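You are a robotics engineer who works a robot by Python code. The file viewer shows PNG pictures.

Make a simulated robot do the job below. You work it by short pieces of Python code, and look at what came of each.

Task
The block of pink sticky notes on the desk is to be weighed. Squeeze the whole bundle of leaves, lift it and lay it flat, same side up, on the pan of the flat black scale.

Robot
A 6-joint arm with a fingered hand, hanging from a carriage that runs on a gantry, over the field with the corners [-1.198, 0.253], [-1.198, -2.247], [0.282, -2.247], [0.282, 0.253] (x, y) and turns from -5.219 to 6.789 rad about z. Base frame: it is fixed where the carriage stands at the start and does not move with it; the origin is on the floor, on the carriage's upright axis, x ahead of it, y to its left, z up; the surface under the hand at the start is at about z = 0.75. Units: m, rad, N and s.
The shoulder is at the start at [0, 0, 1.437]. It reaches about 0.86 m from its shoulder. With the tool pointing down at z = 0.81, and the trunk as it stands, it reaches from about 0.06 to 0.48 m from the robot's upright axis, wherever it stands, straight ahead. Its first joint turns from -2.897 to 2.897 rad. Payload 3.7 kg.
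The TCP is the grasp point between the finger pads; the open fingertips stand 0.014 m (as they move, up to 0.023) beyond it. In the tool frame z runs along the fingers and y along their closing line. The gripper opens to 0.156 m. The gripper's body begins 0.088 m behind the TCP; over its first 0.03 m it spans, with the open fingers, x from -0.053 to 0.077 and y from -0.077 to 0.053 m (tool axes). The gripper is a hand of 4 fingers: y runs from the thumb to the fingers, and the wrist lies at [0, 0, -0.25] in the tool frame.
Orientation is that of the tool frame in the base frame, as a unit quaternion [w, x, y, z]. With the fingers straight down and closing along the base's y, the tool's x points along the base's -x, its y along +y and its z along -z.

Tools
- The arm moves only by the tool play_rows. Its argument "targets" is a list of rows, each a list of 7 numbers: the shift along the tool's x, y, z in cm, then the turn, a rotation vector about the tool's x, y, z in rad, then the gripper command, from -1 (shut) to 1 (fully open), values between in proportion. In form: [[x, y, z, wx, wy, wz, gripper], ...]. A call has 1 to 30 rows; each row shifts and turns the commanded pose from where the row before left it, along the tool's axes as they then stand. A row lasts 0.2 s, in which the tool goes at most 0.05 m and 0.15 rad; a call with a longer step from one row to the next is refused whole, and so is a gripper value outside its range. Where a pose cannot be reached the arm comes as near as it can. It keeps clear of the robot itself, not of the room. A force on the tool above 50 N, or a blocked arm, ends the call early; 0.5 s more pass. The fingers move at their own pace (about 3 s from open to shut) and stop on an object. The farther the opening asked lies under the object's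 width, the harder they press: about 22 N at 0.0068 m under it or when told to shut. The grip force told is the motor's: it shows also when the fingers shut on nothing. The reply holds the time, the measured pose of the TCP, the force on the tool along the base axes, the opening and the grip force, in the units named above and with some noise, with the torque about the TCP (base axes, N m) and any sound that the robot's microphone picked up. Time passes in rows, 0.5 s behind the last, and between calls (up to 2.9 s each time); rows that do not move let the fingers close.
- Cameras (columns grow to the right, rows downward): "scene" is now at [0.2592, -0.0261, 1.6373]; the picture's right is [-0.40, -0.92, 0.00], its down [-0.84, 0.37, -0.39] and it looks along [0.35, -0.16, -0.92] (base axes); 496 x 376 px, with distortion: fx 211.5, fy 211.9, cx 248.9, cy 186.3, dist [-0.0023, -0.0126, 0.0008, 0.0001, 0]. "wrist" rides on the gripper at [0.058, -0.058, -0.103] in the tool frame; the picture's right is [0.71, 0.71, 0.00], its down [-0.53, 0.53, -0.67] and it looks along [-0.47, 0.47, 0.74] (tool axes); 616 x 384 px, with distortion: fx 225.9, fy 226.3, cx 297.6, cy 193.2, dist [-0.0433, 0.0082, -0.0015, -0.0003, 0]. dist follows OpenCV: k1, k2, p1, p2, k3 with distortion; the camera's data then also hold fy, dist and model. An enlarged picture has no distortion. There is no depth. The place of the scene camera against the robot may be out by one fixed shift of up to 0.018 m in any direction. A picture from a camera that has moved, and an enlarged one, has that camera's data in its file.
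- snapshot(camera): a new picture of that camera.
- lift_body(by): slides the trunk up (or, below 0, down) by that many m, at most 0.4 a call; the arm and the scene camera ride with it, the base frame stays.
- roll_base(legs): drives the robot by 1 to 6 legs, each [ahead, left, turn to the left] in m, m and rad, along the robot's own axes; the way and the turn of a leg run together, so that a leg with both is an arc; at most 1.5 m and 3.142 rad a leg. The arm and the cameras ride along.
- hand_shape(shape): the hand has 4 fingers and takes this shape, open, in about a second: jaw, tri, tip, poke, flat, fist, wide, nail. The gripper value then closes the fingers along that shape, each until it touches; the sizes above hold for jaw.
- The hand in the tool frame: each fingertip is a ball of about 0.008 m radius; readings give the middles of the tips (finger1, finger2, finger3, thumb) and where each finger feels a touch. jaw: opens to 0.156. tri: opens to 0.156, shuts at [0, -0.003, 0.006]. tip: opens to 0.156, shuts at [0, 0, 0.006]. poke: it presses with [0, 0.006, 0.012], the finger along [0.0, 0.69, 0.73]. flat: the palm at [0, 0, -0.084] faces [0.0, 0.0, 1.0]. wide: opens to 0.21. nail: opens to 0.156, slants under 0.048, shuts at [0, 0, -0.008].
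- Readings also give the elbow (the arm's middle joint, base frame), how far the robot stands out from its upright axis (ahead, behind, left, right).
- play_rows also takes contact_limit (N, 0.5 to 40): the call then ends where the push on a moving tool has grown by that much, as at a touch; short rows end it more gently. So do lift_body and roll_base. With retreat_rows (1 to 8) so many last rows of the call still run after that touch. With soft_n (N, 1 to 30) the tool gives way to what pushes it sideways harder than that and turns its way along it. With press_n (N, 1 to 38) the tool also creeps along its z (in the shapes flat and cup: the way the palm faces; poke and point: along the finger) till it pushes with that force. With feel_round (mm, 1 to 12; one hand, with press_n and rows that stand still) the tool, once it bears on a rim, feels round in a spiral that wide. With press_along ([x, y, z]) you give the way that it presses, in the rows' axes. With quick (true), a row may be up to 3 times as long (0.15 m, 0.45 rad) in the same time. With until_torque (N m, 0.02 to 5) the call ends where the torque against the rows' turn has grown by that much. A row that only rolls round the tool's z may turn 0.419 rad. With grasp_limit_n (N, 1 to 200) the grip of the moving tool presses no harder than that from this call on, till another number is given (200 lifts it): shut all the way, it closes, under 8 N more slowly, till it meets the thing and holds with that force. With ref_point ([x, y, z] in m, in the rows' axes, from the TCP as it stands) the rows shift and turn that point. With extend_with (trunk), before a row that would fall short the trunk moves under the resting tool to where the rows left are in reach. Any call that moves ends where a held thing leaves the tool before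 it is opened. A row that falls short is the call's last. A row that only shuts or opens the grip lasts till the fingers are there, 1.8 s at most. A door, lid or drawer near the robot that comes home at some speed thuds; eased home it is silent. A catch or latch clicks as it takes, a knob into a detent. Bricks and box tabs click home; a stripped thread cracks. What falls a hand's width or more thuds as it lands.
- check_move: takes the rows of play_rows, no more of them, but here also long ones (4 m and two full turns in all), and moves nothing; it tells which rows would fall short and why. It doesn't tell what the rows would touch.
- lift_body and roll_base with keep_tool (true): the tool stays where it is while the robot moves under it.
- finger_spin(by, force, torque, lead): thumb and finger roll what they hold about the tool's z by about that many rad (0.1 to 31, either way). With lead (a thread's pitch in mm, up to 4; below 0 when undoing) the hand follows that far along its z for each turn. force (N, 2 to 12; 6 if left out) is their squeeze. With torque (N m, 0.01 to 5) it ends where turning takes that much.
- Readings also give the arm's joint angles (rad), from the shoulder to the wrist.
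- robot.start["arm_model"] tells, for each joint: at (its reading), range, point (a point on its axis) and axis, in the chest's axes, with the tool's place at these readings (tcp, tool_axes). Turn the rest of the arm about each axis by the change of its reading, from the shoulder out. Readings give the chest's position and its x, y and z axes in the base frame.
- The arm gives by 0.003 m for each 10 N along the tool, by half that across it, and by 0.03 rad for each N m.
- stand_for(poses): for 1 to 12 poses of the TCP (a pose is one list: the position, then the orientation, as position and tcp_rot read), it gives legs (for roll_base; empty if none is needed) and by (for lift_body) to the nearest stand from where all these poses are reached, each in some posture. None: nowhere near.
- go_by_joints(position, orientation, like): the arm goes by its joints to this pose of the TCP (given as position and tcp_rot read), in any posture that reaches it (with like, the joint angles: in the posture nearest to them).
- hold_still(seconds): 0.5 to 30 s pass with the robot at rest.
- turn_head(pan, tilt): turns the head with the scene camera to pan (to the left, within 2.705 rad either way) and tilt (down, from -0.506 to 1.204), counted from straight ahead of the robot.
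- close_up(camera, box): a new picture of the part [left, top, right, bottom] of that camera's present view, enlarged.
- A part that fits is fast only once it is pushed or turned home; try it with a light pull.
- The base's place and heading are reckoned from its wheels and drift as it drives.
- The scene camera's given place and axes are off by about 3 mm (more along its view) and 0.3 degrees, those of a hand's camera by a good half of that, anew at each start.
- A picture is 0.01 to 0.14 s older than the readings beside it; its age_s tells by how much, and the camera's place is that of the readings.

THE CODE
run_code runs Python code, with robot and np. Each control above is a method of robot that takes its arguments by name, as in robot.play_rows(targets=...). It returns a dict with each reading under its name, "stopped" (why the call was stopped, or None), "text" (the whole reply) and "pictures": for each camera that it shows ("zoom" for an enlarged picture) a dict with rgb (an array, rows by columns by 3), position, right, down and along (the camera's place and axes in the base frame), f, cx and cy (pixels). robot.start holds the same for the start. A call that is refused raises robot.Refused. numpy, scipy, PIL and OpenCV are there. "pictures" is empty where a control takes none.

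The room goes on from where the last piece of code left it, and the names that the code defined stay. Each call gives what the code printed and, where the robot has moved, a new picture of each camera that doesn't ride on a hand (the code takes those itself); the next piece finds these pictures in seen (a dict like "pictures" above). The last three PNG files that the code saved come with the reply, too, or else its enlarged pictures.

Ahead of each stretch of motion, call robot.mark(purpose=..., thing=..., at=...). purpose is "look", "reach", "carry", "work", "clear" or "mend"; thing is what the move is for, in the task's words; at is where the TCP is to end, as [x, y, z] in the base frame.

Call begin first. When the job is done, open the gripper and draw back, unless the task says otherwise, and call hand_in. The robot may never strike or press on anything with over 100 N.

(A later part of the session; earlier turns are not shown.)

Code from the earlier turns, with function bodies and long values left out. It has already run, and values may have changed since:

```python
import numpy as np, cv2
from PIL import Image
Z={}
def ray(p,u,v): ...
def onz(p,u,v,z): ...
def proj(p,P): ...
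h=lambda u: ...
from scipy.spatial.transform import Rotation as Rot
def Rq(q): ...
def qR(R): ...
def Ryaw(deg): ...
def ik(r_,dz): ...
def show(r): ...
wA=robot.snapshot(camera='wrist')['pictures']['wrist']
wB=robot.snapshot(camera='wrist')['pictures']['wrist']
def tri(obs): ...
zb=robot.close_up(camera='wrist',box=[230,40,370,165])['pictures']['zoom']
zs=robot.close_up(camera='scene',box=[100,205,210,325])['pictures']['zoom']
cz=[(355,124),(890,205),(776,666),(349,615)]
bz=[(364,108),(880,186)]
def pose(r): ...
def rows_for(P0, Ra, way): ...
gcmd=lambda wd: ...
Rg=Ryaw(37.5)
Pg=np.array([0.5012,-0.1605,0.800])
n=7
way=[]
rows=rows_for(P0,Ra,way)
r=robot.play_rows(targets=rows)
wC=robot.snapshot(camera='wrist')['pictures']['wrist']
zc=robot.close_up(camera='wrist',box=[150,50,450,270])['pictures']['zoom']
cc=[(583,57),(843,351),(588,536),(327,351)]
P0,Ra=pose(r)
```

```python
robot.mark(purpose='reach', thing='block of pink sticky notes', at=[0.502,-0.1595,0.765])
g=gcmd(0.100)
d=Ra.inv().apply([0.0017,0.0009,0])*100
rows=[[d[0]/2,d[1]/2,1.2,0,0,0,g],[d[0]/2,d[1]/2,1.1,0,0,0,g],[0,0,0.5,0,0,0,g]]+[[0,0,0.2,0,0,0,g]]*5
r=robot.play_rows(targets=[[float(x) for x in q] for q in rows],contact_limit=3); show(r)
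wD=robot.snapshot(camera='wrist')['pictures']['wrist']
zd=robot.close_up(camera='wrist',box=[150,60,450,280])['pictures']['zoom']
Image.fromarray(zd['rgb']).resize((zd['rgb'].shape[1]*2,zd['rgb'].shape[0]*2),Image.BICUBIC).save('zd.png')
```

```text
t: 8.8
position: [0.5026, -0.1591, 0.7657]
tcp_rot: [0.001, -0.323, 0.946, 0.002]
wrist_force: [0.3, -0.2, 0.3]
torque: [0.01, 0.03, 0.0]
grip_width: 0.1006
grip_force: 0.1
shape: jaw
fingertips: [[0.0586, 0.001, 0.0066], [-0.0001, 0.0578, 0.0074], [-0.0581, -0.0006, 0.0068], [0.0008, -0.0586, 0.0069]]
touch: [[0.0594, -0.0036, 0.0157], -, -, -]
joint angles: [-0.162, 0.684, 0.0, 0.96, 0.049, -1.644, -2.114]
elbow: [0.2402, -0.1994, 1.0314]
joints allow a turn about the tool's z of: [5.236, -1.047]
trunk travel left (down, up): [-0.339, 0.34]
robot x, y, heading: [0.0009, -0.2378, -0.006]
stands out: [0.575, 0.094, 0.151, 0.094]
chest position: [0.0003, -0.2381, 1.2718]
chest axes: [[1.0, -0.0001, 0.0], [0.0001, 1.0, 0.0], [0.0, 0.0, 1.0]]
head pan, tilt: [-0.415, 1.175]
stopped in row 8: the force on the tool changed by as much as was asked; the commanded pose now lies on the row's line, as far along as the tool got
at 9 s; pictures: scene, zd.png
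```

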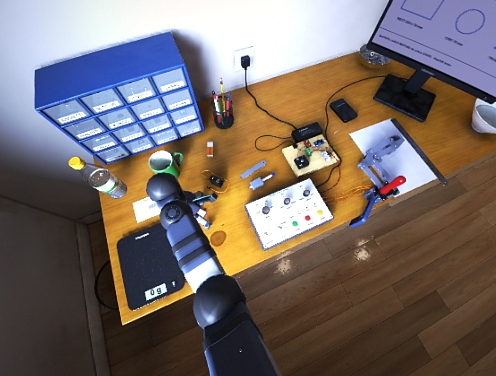

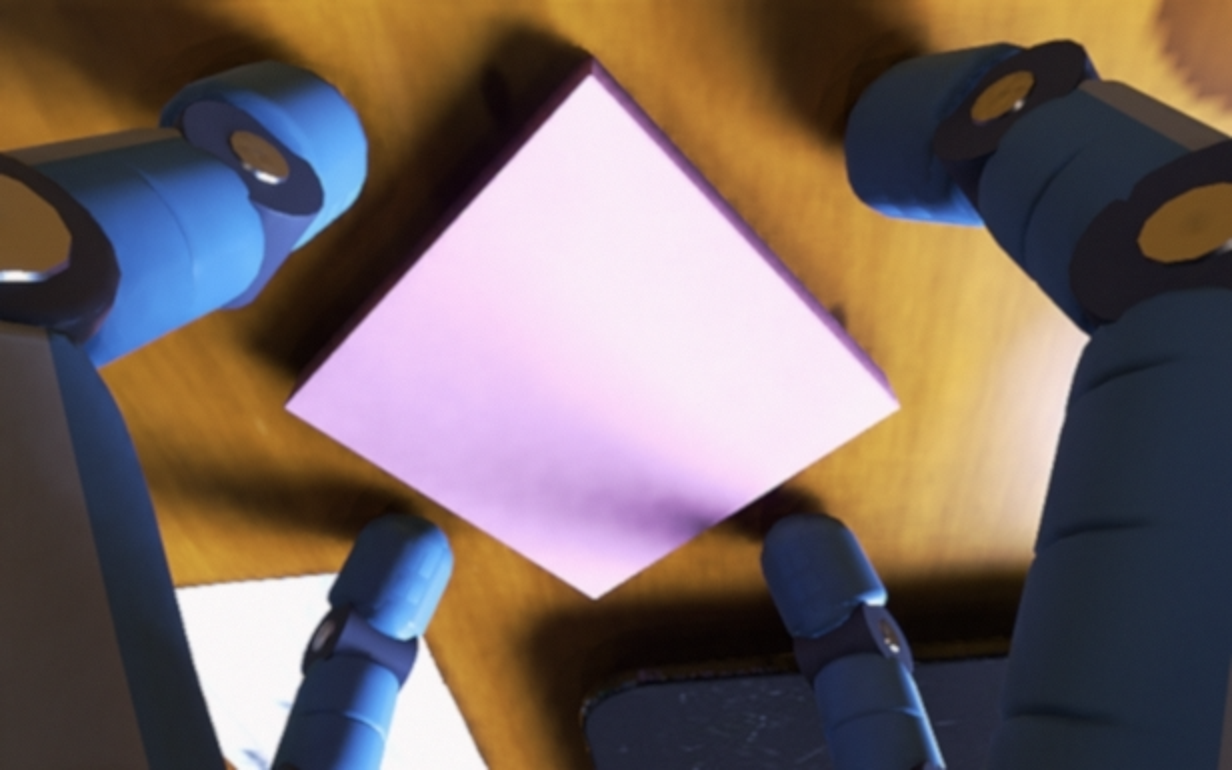

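```python
robot.mark(purpose='reach', thing='block of pink sticky notes', at=[0.5025,-0.159,0.765])
r=robot.play_rows(targets=[[0,0,0,0,0,0,g]]+[[0,0,0,0,0,0,-1]]*3,press_n=3,grasp_limit_n=12); show(r)
def look(name,box=[150,60,450,280]):
    z=robot.close_up(camera='wrist',box=box)['pictures']['zoom']
    Image.fromarray(z['rgb']).resize((z['rgb'].shape[1]*2,z['rgb'].shape[0]*2),Image.BICUBIC).save(name+'.png'); return z
ze=look('ze')
```

```text
t: 11.1
position: [0.5024, -0.1588, 0.7652]
tcp_rot: [0.0, -0.323, 0.946, 0.003]
wrist_force: [-1.4, 0.9, 3.3]
mean force: [-0.12, -0.15, 2.4]
torque: [0.07, 0.05, 0.0]
grip_width: 0.0713
grip_force: 12.4
shape: jaw
fingertips: [[0.0409, 0.0, 0.0059], [0.0001, 0.0434, 0.0065], [-0.0449, 0.0003, 0.0061], [0.0, -0.0422, 0.0058]]
touch: [[0.0358, -0.0004, 0.0075], [0.0001, 0.0388, 0.0074], [-0.04, 0.0005, 0.0061], [-0.0003, -0.0367, 0.0059]]
joint angles: [-0.164, 0.684, 0.0, 0.956, 0.063, -1.644, -2.126]
elbow: [0.2402, -0.1994, 1.0314]
joints allow a turn about the tool's z of: [5.236, -1.047]
trunk travel left (down, up): [-0.339, 0.34]
robot x, y, heading: [0.0009, -0.2378, -0.006]
stands out: [0.571, 0.094, 0.147, 0.094]
chest position: [0.0003, -0.238, 1.2718]
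chest axes: [[1.0, 0.0, 0.0], [0.0, 1.0, 0.0001], [0.0, -0.0001, 1.0]]
head pan, tilt: [-0.415, 1.175]
at 11 s; pictures: scene, ze.png
```

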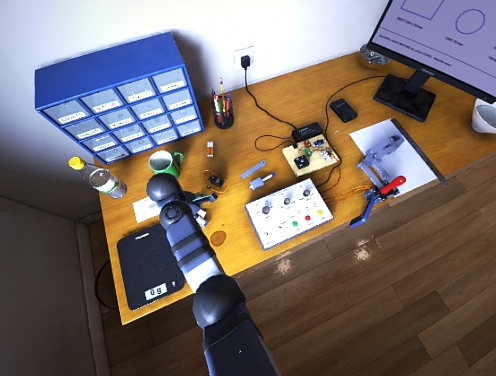

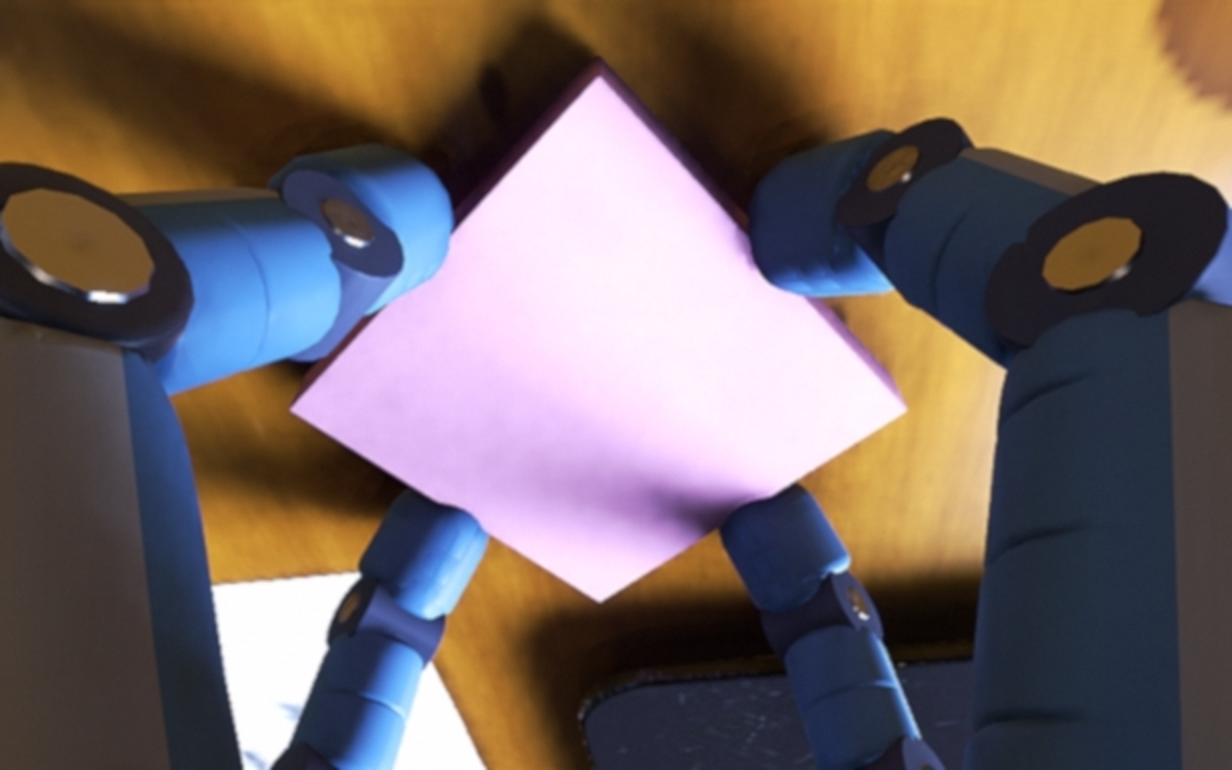

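```python
robot.mark(purpose='carry', thing='block of pink sticky notes', at=[0.425,0.0,0.783])
rows=[[0,0,-dz,0,0,0,-1] for dz in (0.4,0.7,1.0,1.2,1.0,0.5)]
r=robot.play_rows(targets=rows); show(r)
zf=look('zf')
```

```text
t: 12.8
position: [0.5013, -0.1601, 0.8126]
tcp_rot: [0.001, -0.323, 0.946, 0.002]
wrist_force: [-0.7, -0.1, -0.8]
torque: [-0.03, -0.01, -0.01]
grip_width: 0.0706
grip_force: 11.9
shape: jaw
fingertips: [[0.0409, 0.0, 0.0059], [0.0001, 0.0434, 0.0065], [-0.0449, 0.0003, 0.0061], [0.0, -0.0422, 0.0058]]
touch: [[0.0355, 0.0007, 0.0063], [0.0, 0.0379, 0.0057], [-0.0399, -0.0008, 0.0056], [-0.0005, -0.0382, 0.006]]
joint angles: [-0.157, 0.684, 0.0, 1.133, 0.014, -1.819, -2.084]
elbow: [0.2398, -0.202, 1.033]
joints allow a turn about the tool's z of: [5.061, -0.873]
trunk travel left (down, up): [-0.339, 0.34]
robot x, y, heading: [0.0009, -0.2378, -0.006]
stands out: [0.57, 0.094, 0.147, 0.094]
chest position: [0.0002, -0.2381, 1.2718]
chest axes: [[1.0, -0.0001, -0.0001], [0.0001, 1.0, 0.0], [0.0001, 0.0, 1.0]]
head pan, tilt: [-0.415, 1.175]
at 13 s; pictures: scene, zf.png
```

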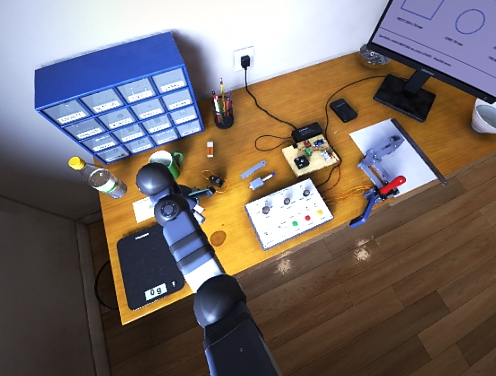

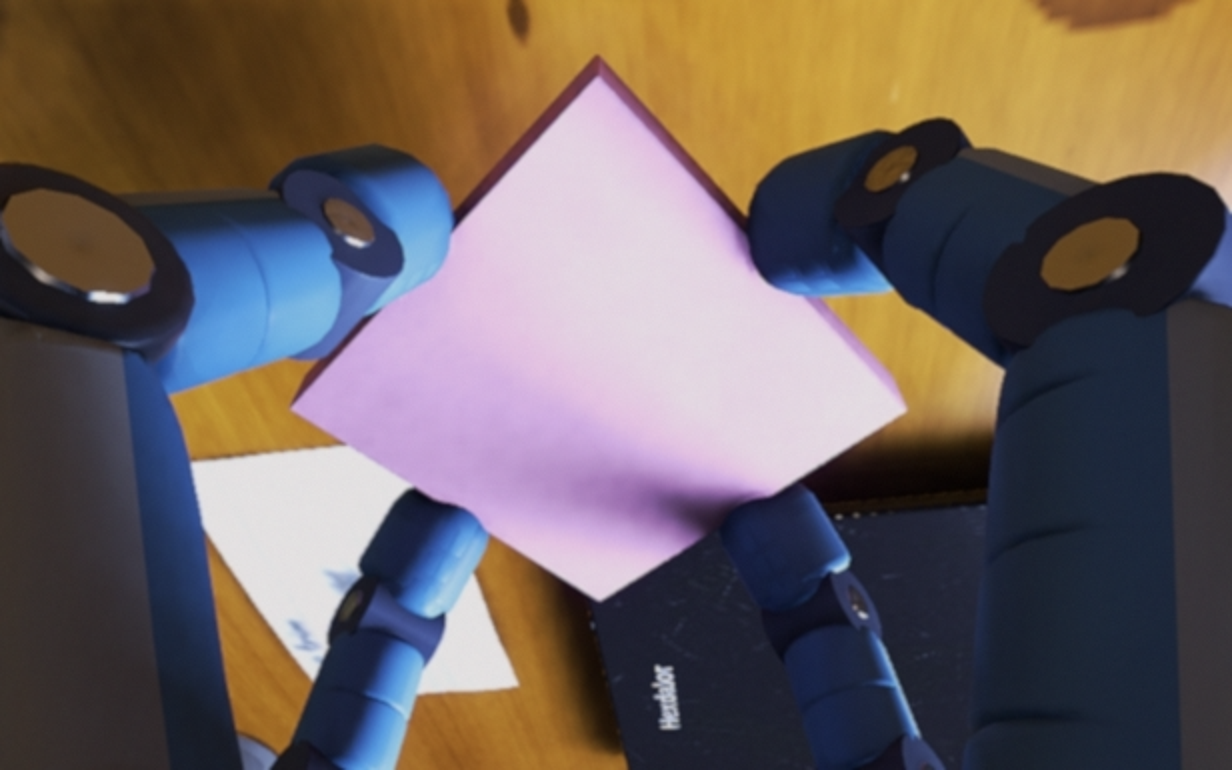

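```python
P0,Ra=pose(r)
Pt=np.array([0.423,0.0,0.799])
n=9; way=[]
for i in range(1,n+1):
    s=i/n; s2=s*s*(3-2*s)
    P=P0+(Pt-P0)*s2; P[2]=P0[2]+(Pt[2]-P0[2])*max(0,(s-0.55)/0.45)**1.5
    way.append((P,Ra,-1))
rows=rows_for(P0,Ra,way)
c=robot.check_move(targets=rows+[[0,0,2,0,0,0,-1]]); print(c['text'])
if 'every row is in reach' in c['text']:
    r=robot.play_rows(targets=rows); show(r)
    wG=robot.snapshot(camera='wrist')['pictures']['wrist']
    Image.fromarray(wG['rgb']).resize((1232,768),Image.BICUBIC).save('wG.png')
    zs2=robot.close_up(camera='scene',box=[100,205,210,325])['pictures']['zoom']
    Image.fromarray(zs2['rgb']).resize((zs2['rgb'].shape[1]*2,zs2['rgb'].shape[0]*2),Image.BICUBIC).save('zs2.png')
```

```text
every row is in reach
fingertips at the last pose, as now bent (base frame): [[0.392, -0.023, 0.772], [0.398, 0.036, 0.772], [0.46, 0.029, 0.772], [0.451, -0.033, 0.772]]
t: 15.0
position: [0.4239, 0.002, 0.7976]
tcp_rot: [0.0, -0.323, 0.946, 0.002]
wrist_force: [0.2, 0.8, -0.5]
torque: [-0.01, 0.02, 0.01]
grip_width: 0.0714
grip_force: 12.1
shape: jaw
fingertips: [[0.0409, 0.0, 0.0059], [0.0001, 0.0434, 0.0065], [-0.0449, 0.0003, 0.0061], [0.0, -0.0422, 0.0058]]
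touch: [[0.0364, 0.0004, 0.0056], [-0.0008, 0.0379, 0.0062], [-0.0398, 0.0, 0.0065], [0.0001, -0.0376, 0.0055]]
joint angles: [-0.515, 0.606, 0.0, 1.229, 0.01, -1.834, -1.723]
elbow: [0.1926, -0.1316, 1.0151]
joints allow a turn about the tool's z of: [4.712, -1.222]
trunk travel left (down, up): [-0.339, 0.34]
robot x, y, heading: [0.0009, -0.2378, -0.006]
stands out: [0.493, 0.094, 0.308, 0.094]
chest position: [0.0003, -0.2381, 1.2718]
chest axes: [[1.0, -0.0001, 0.0], [0.0001, 1.0, 0.0], [0.0, 0.0, 1.0]]
head pan, tilt: [-0.415, 1.175]
at 15 s; pictures: scene, wG.png, zs2.png
```

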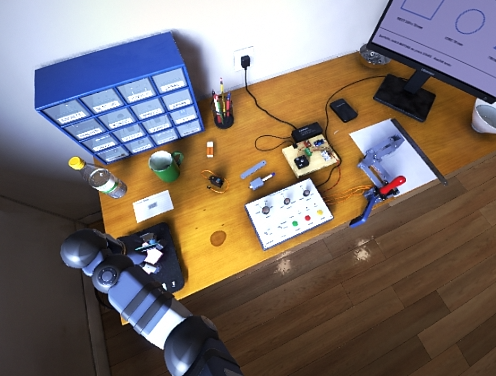

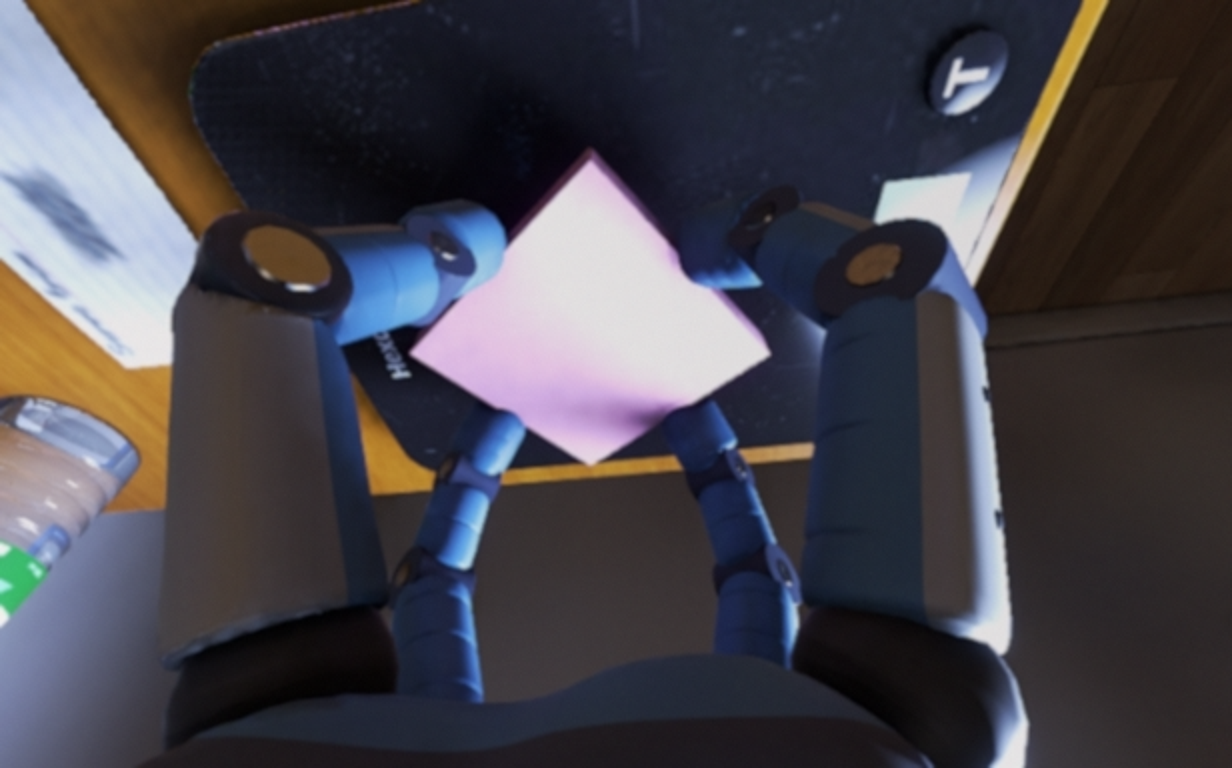

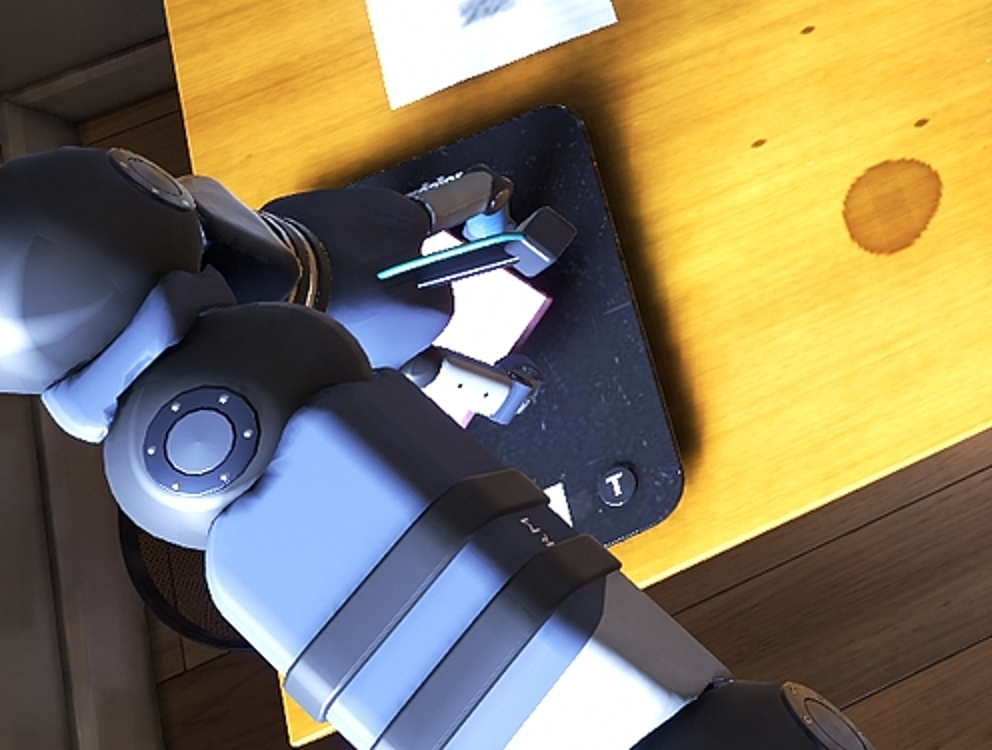

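```python
print([onz(wG,h(u),h(v),0.768).round(4) for u,v in [(967,73),(884,181),(970,174),(300,20),(780,445),(240,195)]])
rows=[[0,0,0.5,0,0,0,-1],[0,0,0.4,0,0,0,-1]]+[[0,0,0.2,0,0,0,-1]]*8
r=robot.play_rows(targets=rows,contact_limit=2.5); show(r)
zg=look('zg')
```

```text
[array([ 0.3222, -0.0533,  0.768 ]), array([ 0.3361, -0.0285,  0.768 ]), array([ 0.3115, -0.0277,  0.768 ]), array([ 0.4821, -0.0843,  0.768 ]), array([0.35  , 0.0857, 0.768 ]), array([ 0.5219, -0.0494,  0.768 ])]
t: 17.0
position: [0.4251, 0.0022, 0.7837]
tcp_rot: [0.001, -0.323, 0.946, 0.002]
wrist_force: [-0.2, -0.3, 0.2]
torque: [0.02, 0.01, 0.01]
grip_width: 0.0714
grip_force: 12.1
shape: jaw
fingertips: [[0.0409, 0.0, 0.0059], [0.0001, 0.0434, 0.0065], [-0.0449, 0.0003, 0.0061], [0.0, -0.0422, 0.0058]]
touch: [[0.0363, -0.0003, 0.0058], [0.0, 0.0389, 0.0065], [-0.0399, 0.0001, 0.0058], [0.0001, -0.037, 0.0063]]
joint angles: [-0.517, 0.6, 0.0, 1.182, 0.021, -1.78, -1.731]
elbow: [0.1896, -0.1272, 1.0115]
joints allow a turn about the tool's z of: [4.712, -1.222]
trunk travel left (down, up): [-0.339, 0.34]
robot x, y, heading: [0.0009, -0.2378, -0.006]
stands out: [0.493, 0.094, 0.308, 0.094]
chest position: [0.0003, -0.2381, 1.2718]
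chest axes: [[1.0, 0.0, 0.0], [0.0, 1.0, 0.0], [0.0, 0.0, 1.0]]
head pan, tilt: [-0.415, 1.175]
stopped in row 7: the force on the tool changed by as much as was asked; the commanded pose now lies on the row's line, as far along as the tool got
at 17 s; pictures: scene, zg.png
```

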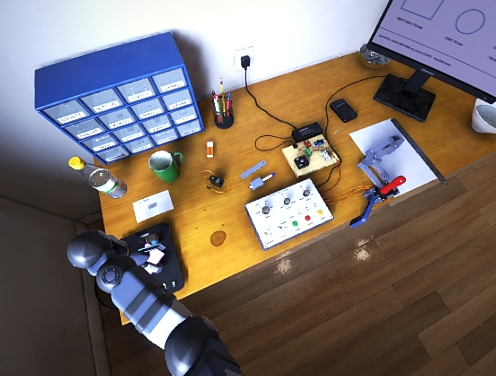

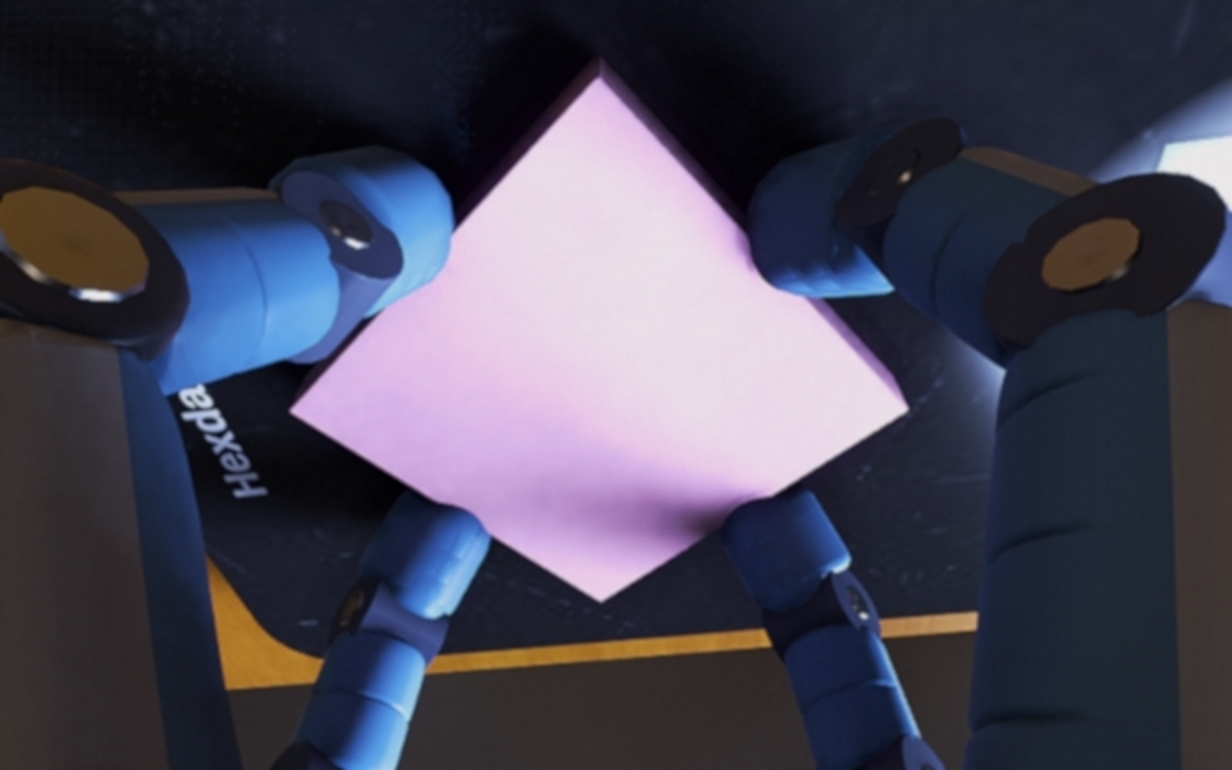

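```python
robot.mark(purpose='clear', thing='block of pink sticky notes', at=[0.425,0.002,0.96])
g2=gcmd(0.102)
rows=[[0,0,0,0,0,0,g2],[0,0,-0.6,0,0,0,g2],[0,0,-1.2,0,0,0,1],[0,0,-1.6,0,0,0,1],[0,0,-1.4,0,0,0,1]]
r=robot.play_rows(targets=rows); show(r)
r=robot.lift_body(by=0.13); show(r)
wH=robot.snapshot(camera='wrist')['pictures']['wrist']
Image.fromarray(wH['rgb']).resize((1232,768),Image.BICUBIC).save('wH.png')
zs3=robot.close_up(camera='scene',box=[100,195,210,315])['pictures']['zoom']
Image.fromarray(zs3['rgb']).resize((zs3['rgb'].shape[1]*2,zs3['rgb'].shape[0]*2),Image.BICUBIC).save('zs3.png')
```

```text
t: 19.7
position: [0.4247, 0.0011, 0.8317]
tcp_rot: [0.001, -0.323, 0.946, 0.002]
wrist_force: [0.3, -0.3, 0.7]
torque: [0.0, 0.02, 0.01]
grip_width: 0.1512
grip_force: 0.0
shape: jaw
fingertips: [[0.0857, 0.0, 0.0064], [0.0002, 0.0863, 0.0064], [-0.0862, -0.0001, 0.0066], [0.0003, -0.0846, 0.0067]]
joint angles: [-0.513, 0.625, 0.0, 1.318, 0.009, -1.941, -1.723]
elbow: [0.1967, -0.1259, 1.0161]
joints allow a turn about the tool's z of: [4.712, -1.222]
trunk travel left (down, up): [-0.339, 0.34]
robot x, y, heading: [0.0009, -0.2378, -0.006]
stands out: [0.505, 0.094, 0.32, 0.094]
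chest position: [0.0003, -0.2381, 1.2718]
chest axes: [[1.0, -0.0001, 0.0], [0.0001, 1.0, -0.0001], [0.0, 0.0001, 1.0]]
head pan, tilt: [-0.415, 1.175]
t: 21.9
position: [0.4248, 0.0026, 0.961]
tcp_rot: [0.001, -0.323, 0.946, 0.002]
wrist_force: [-0.7, -1.2, 0.1]
torque: [-0.01, 0.02, 0.03]
grip_width: 0.1559
grip_force: 0.0
shape: jaw
fingertips: [[0.0857, 0.0001, 0.0073], [0.0002, 0.0863, 0.0064], [-0.0862, -0.0001, 0.0066], [-0.0003, -0.0856, 0.0078]]
joint angles: [-0.513, 0.625, 0.0, 1.316, 0.01, -1.941, -1.723]
elbow: [0.1978, -0.1288, 1.145]
trunk travel left (down, up): [-0.469, 0.21]
robot x, y, heading: [0.0009, -0.2378, -0.006]
stands out: [0.505, 0.094, 0.32, 0.094]
chest position: [0.0001, -0.2383, 1.4015]
chest axes: [[1.0, -0.0001, 0.0], [0.0001, 1.0, 0.0], [0.0, 0.0, 1.0]]
head pan, tilt: [-0.415, 1.175]
at 22 s; pictures: scene, wH.png, zs3.png
```

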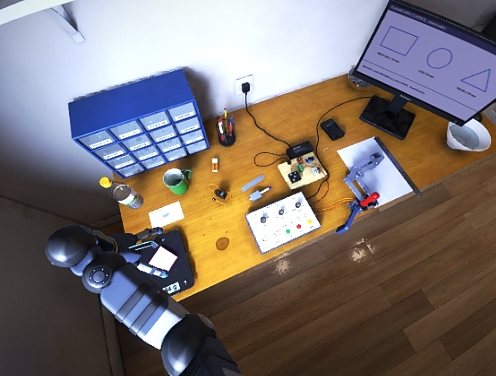

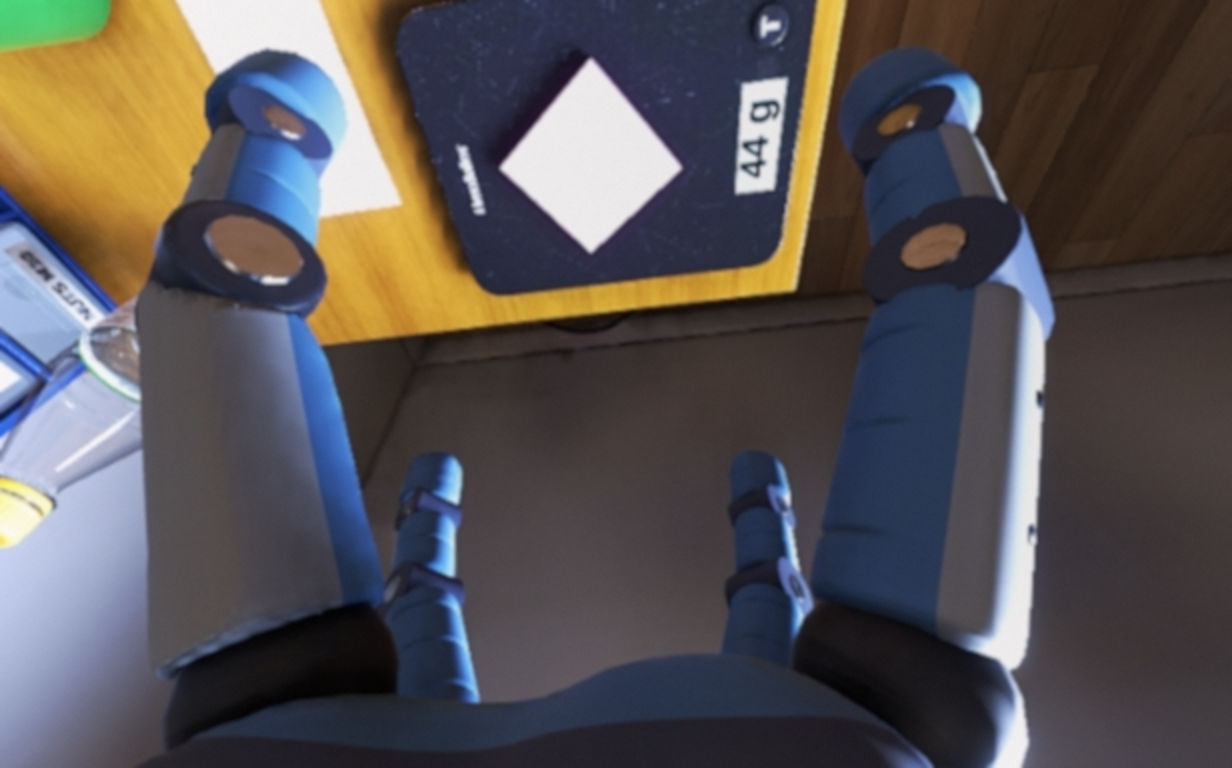

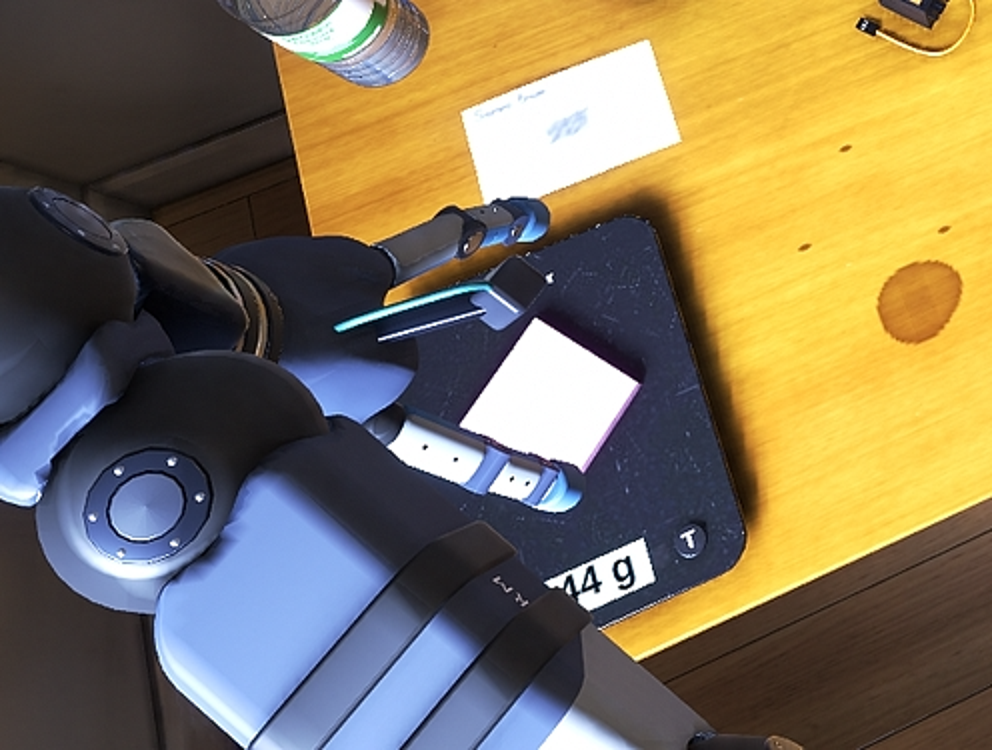

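Request:
hand_in()

```text
Handed in.
```

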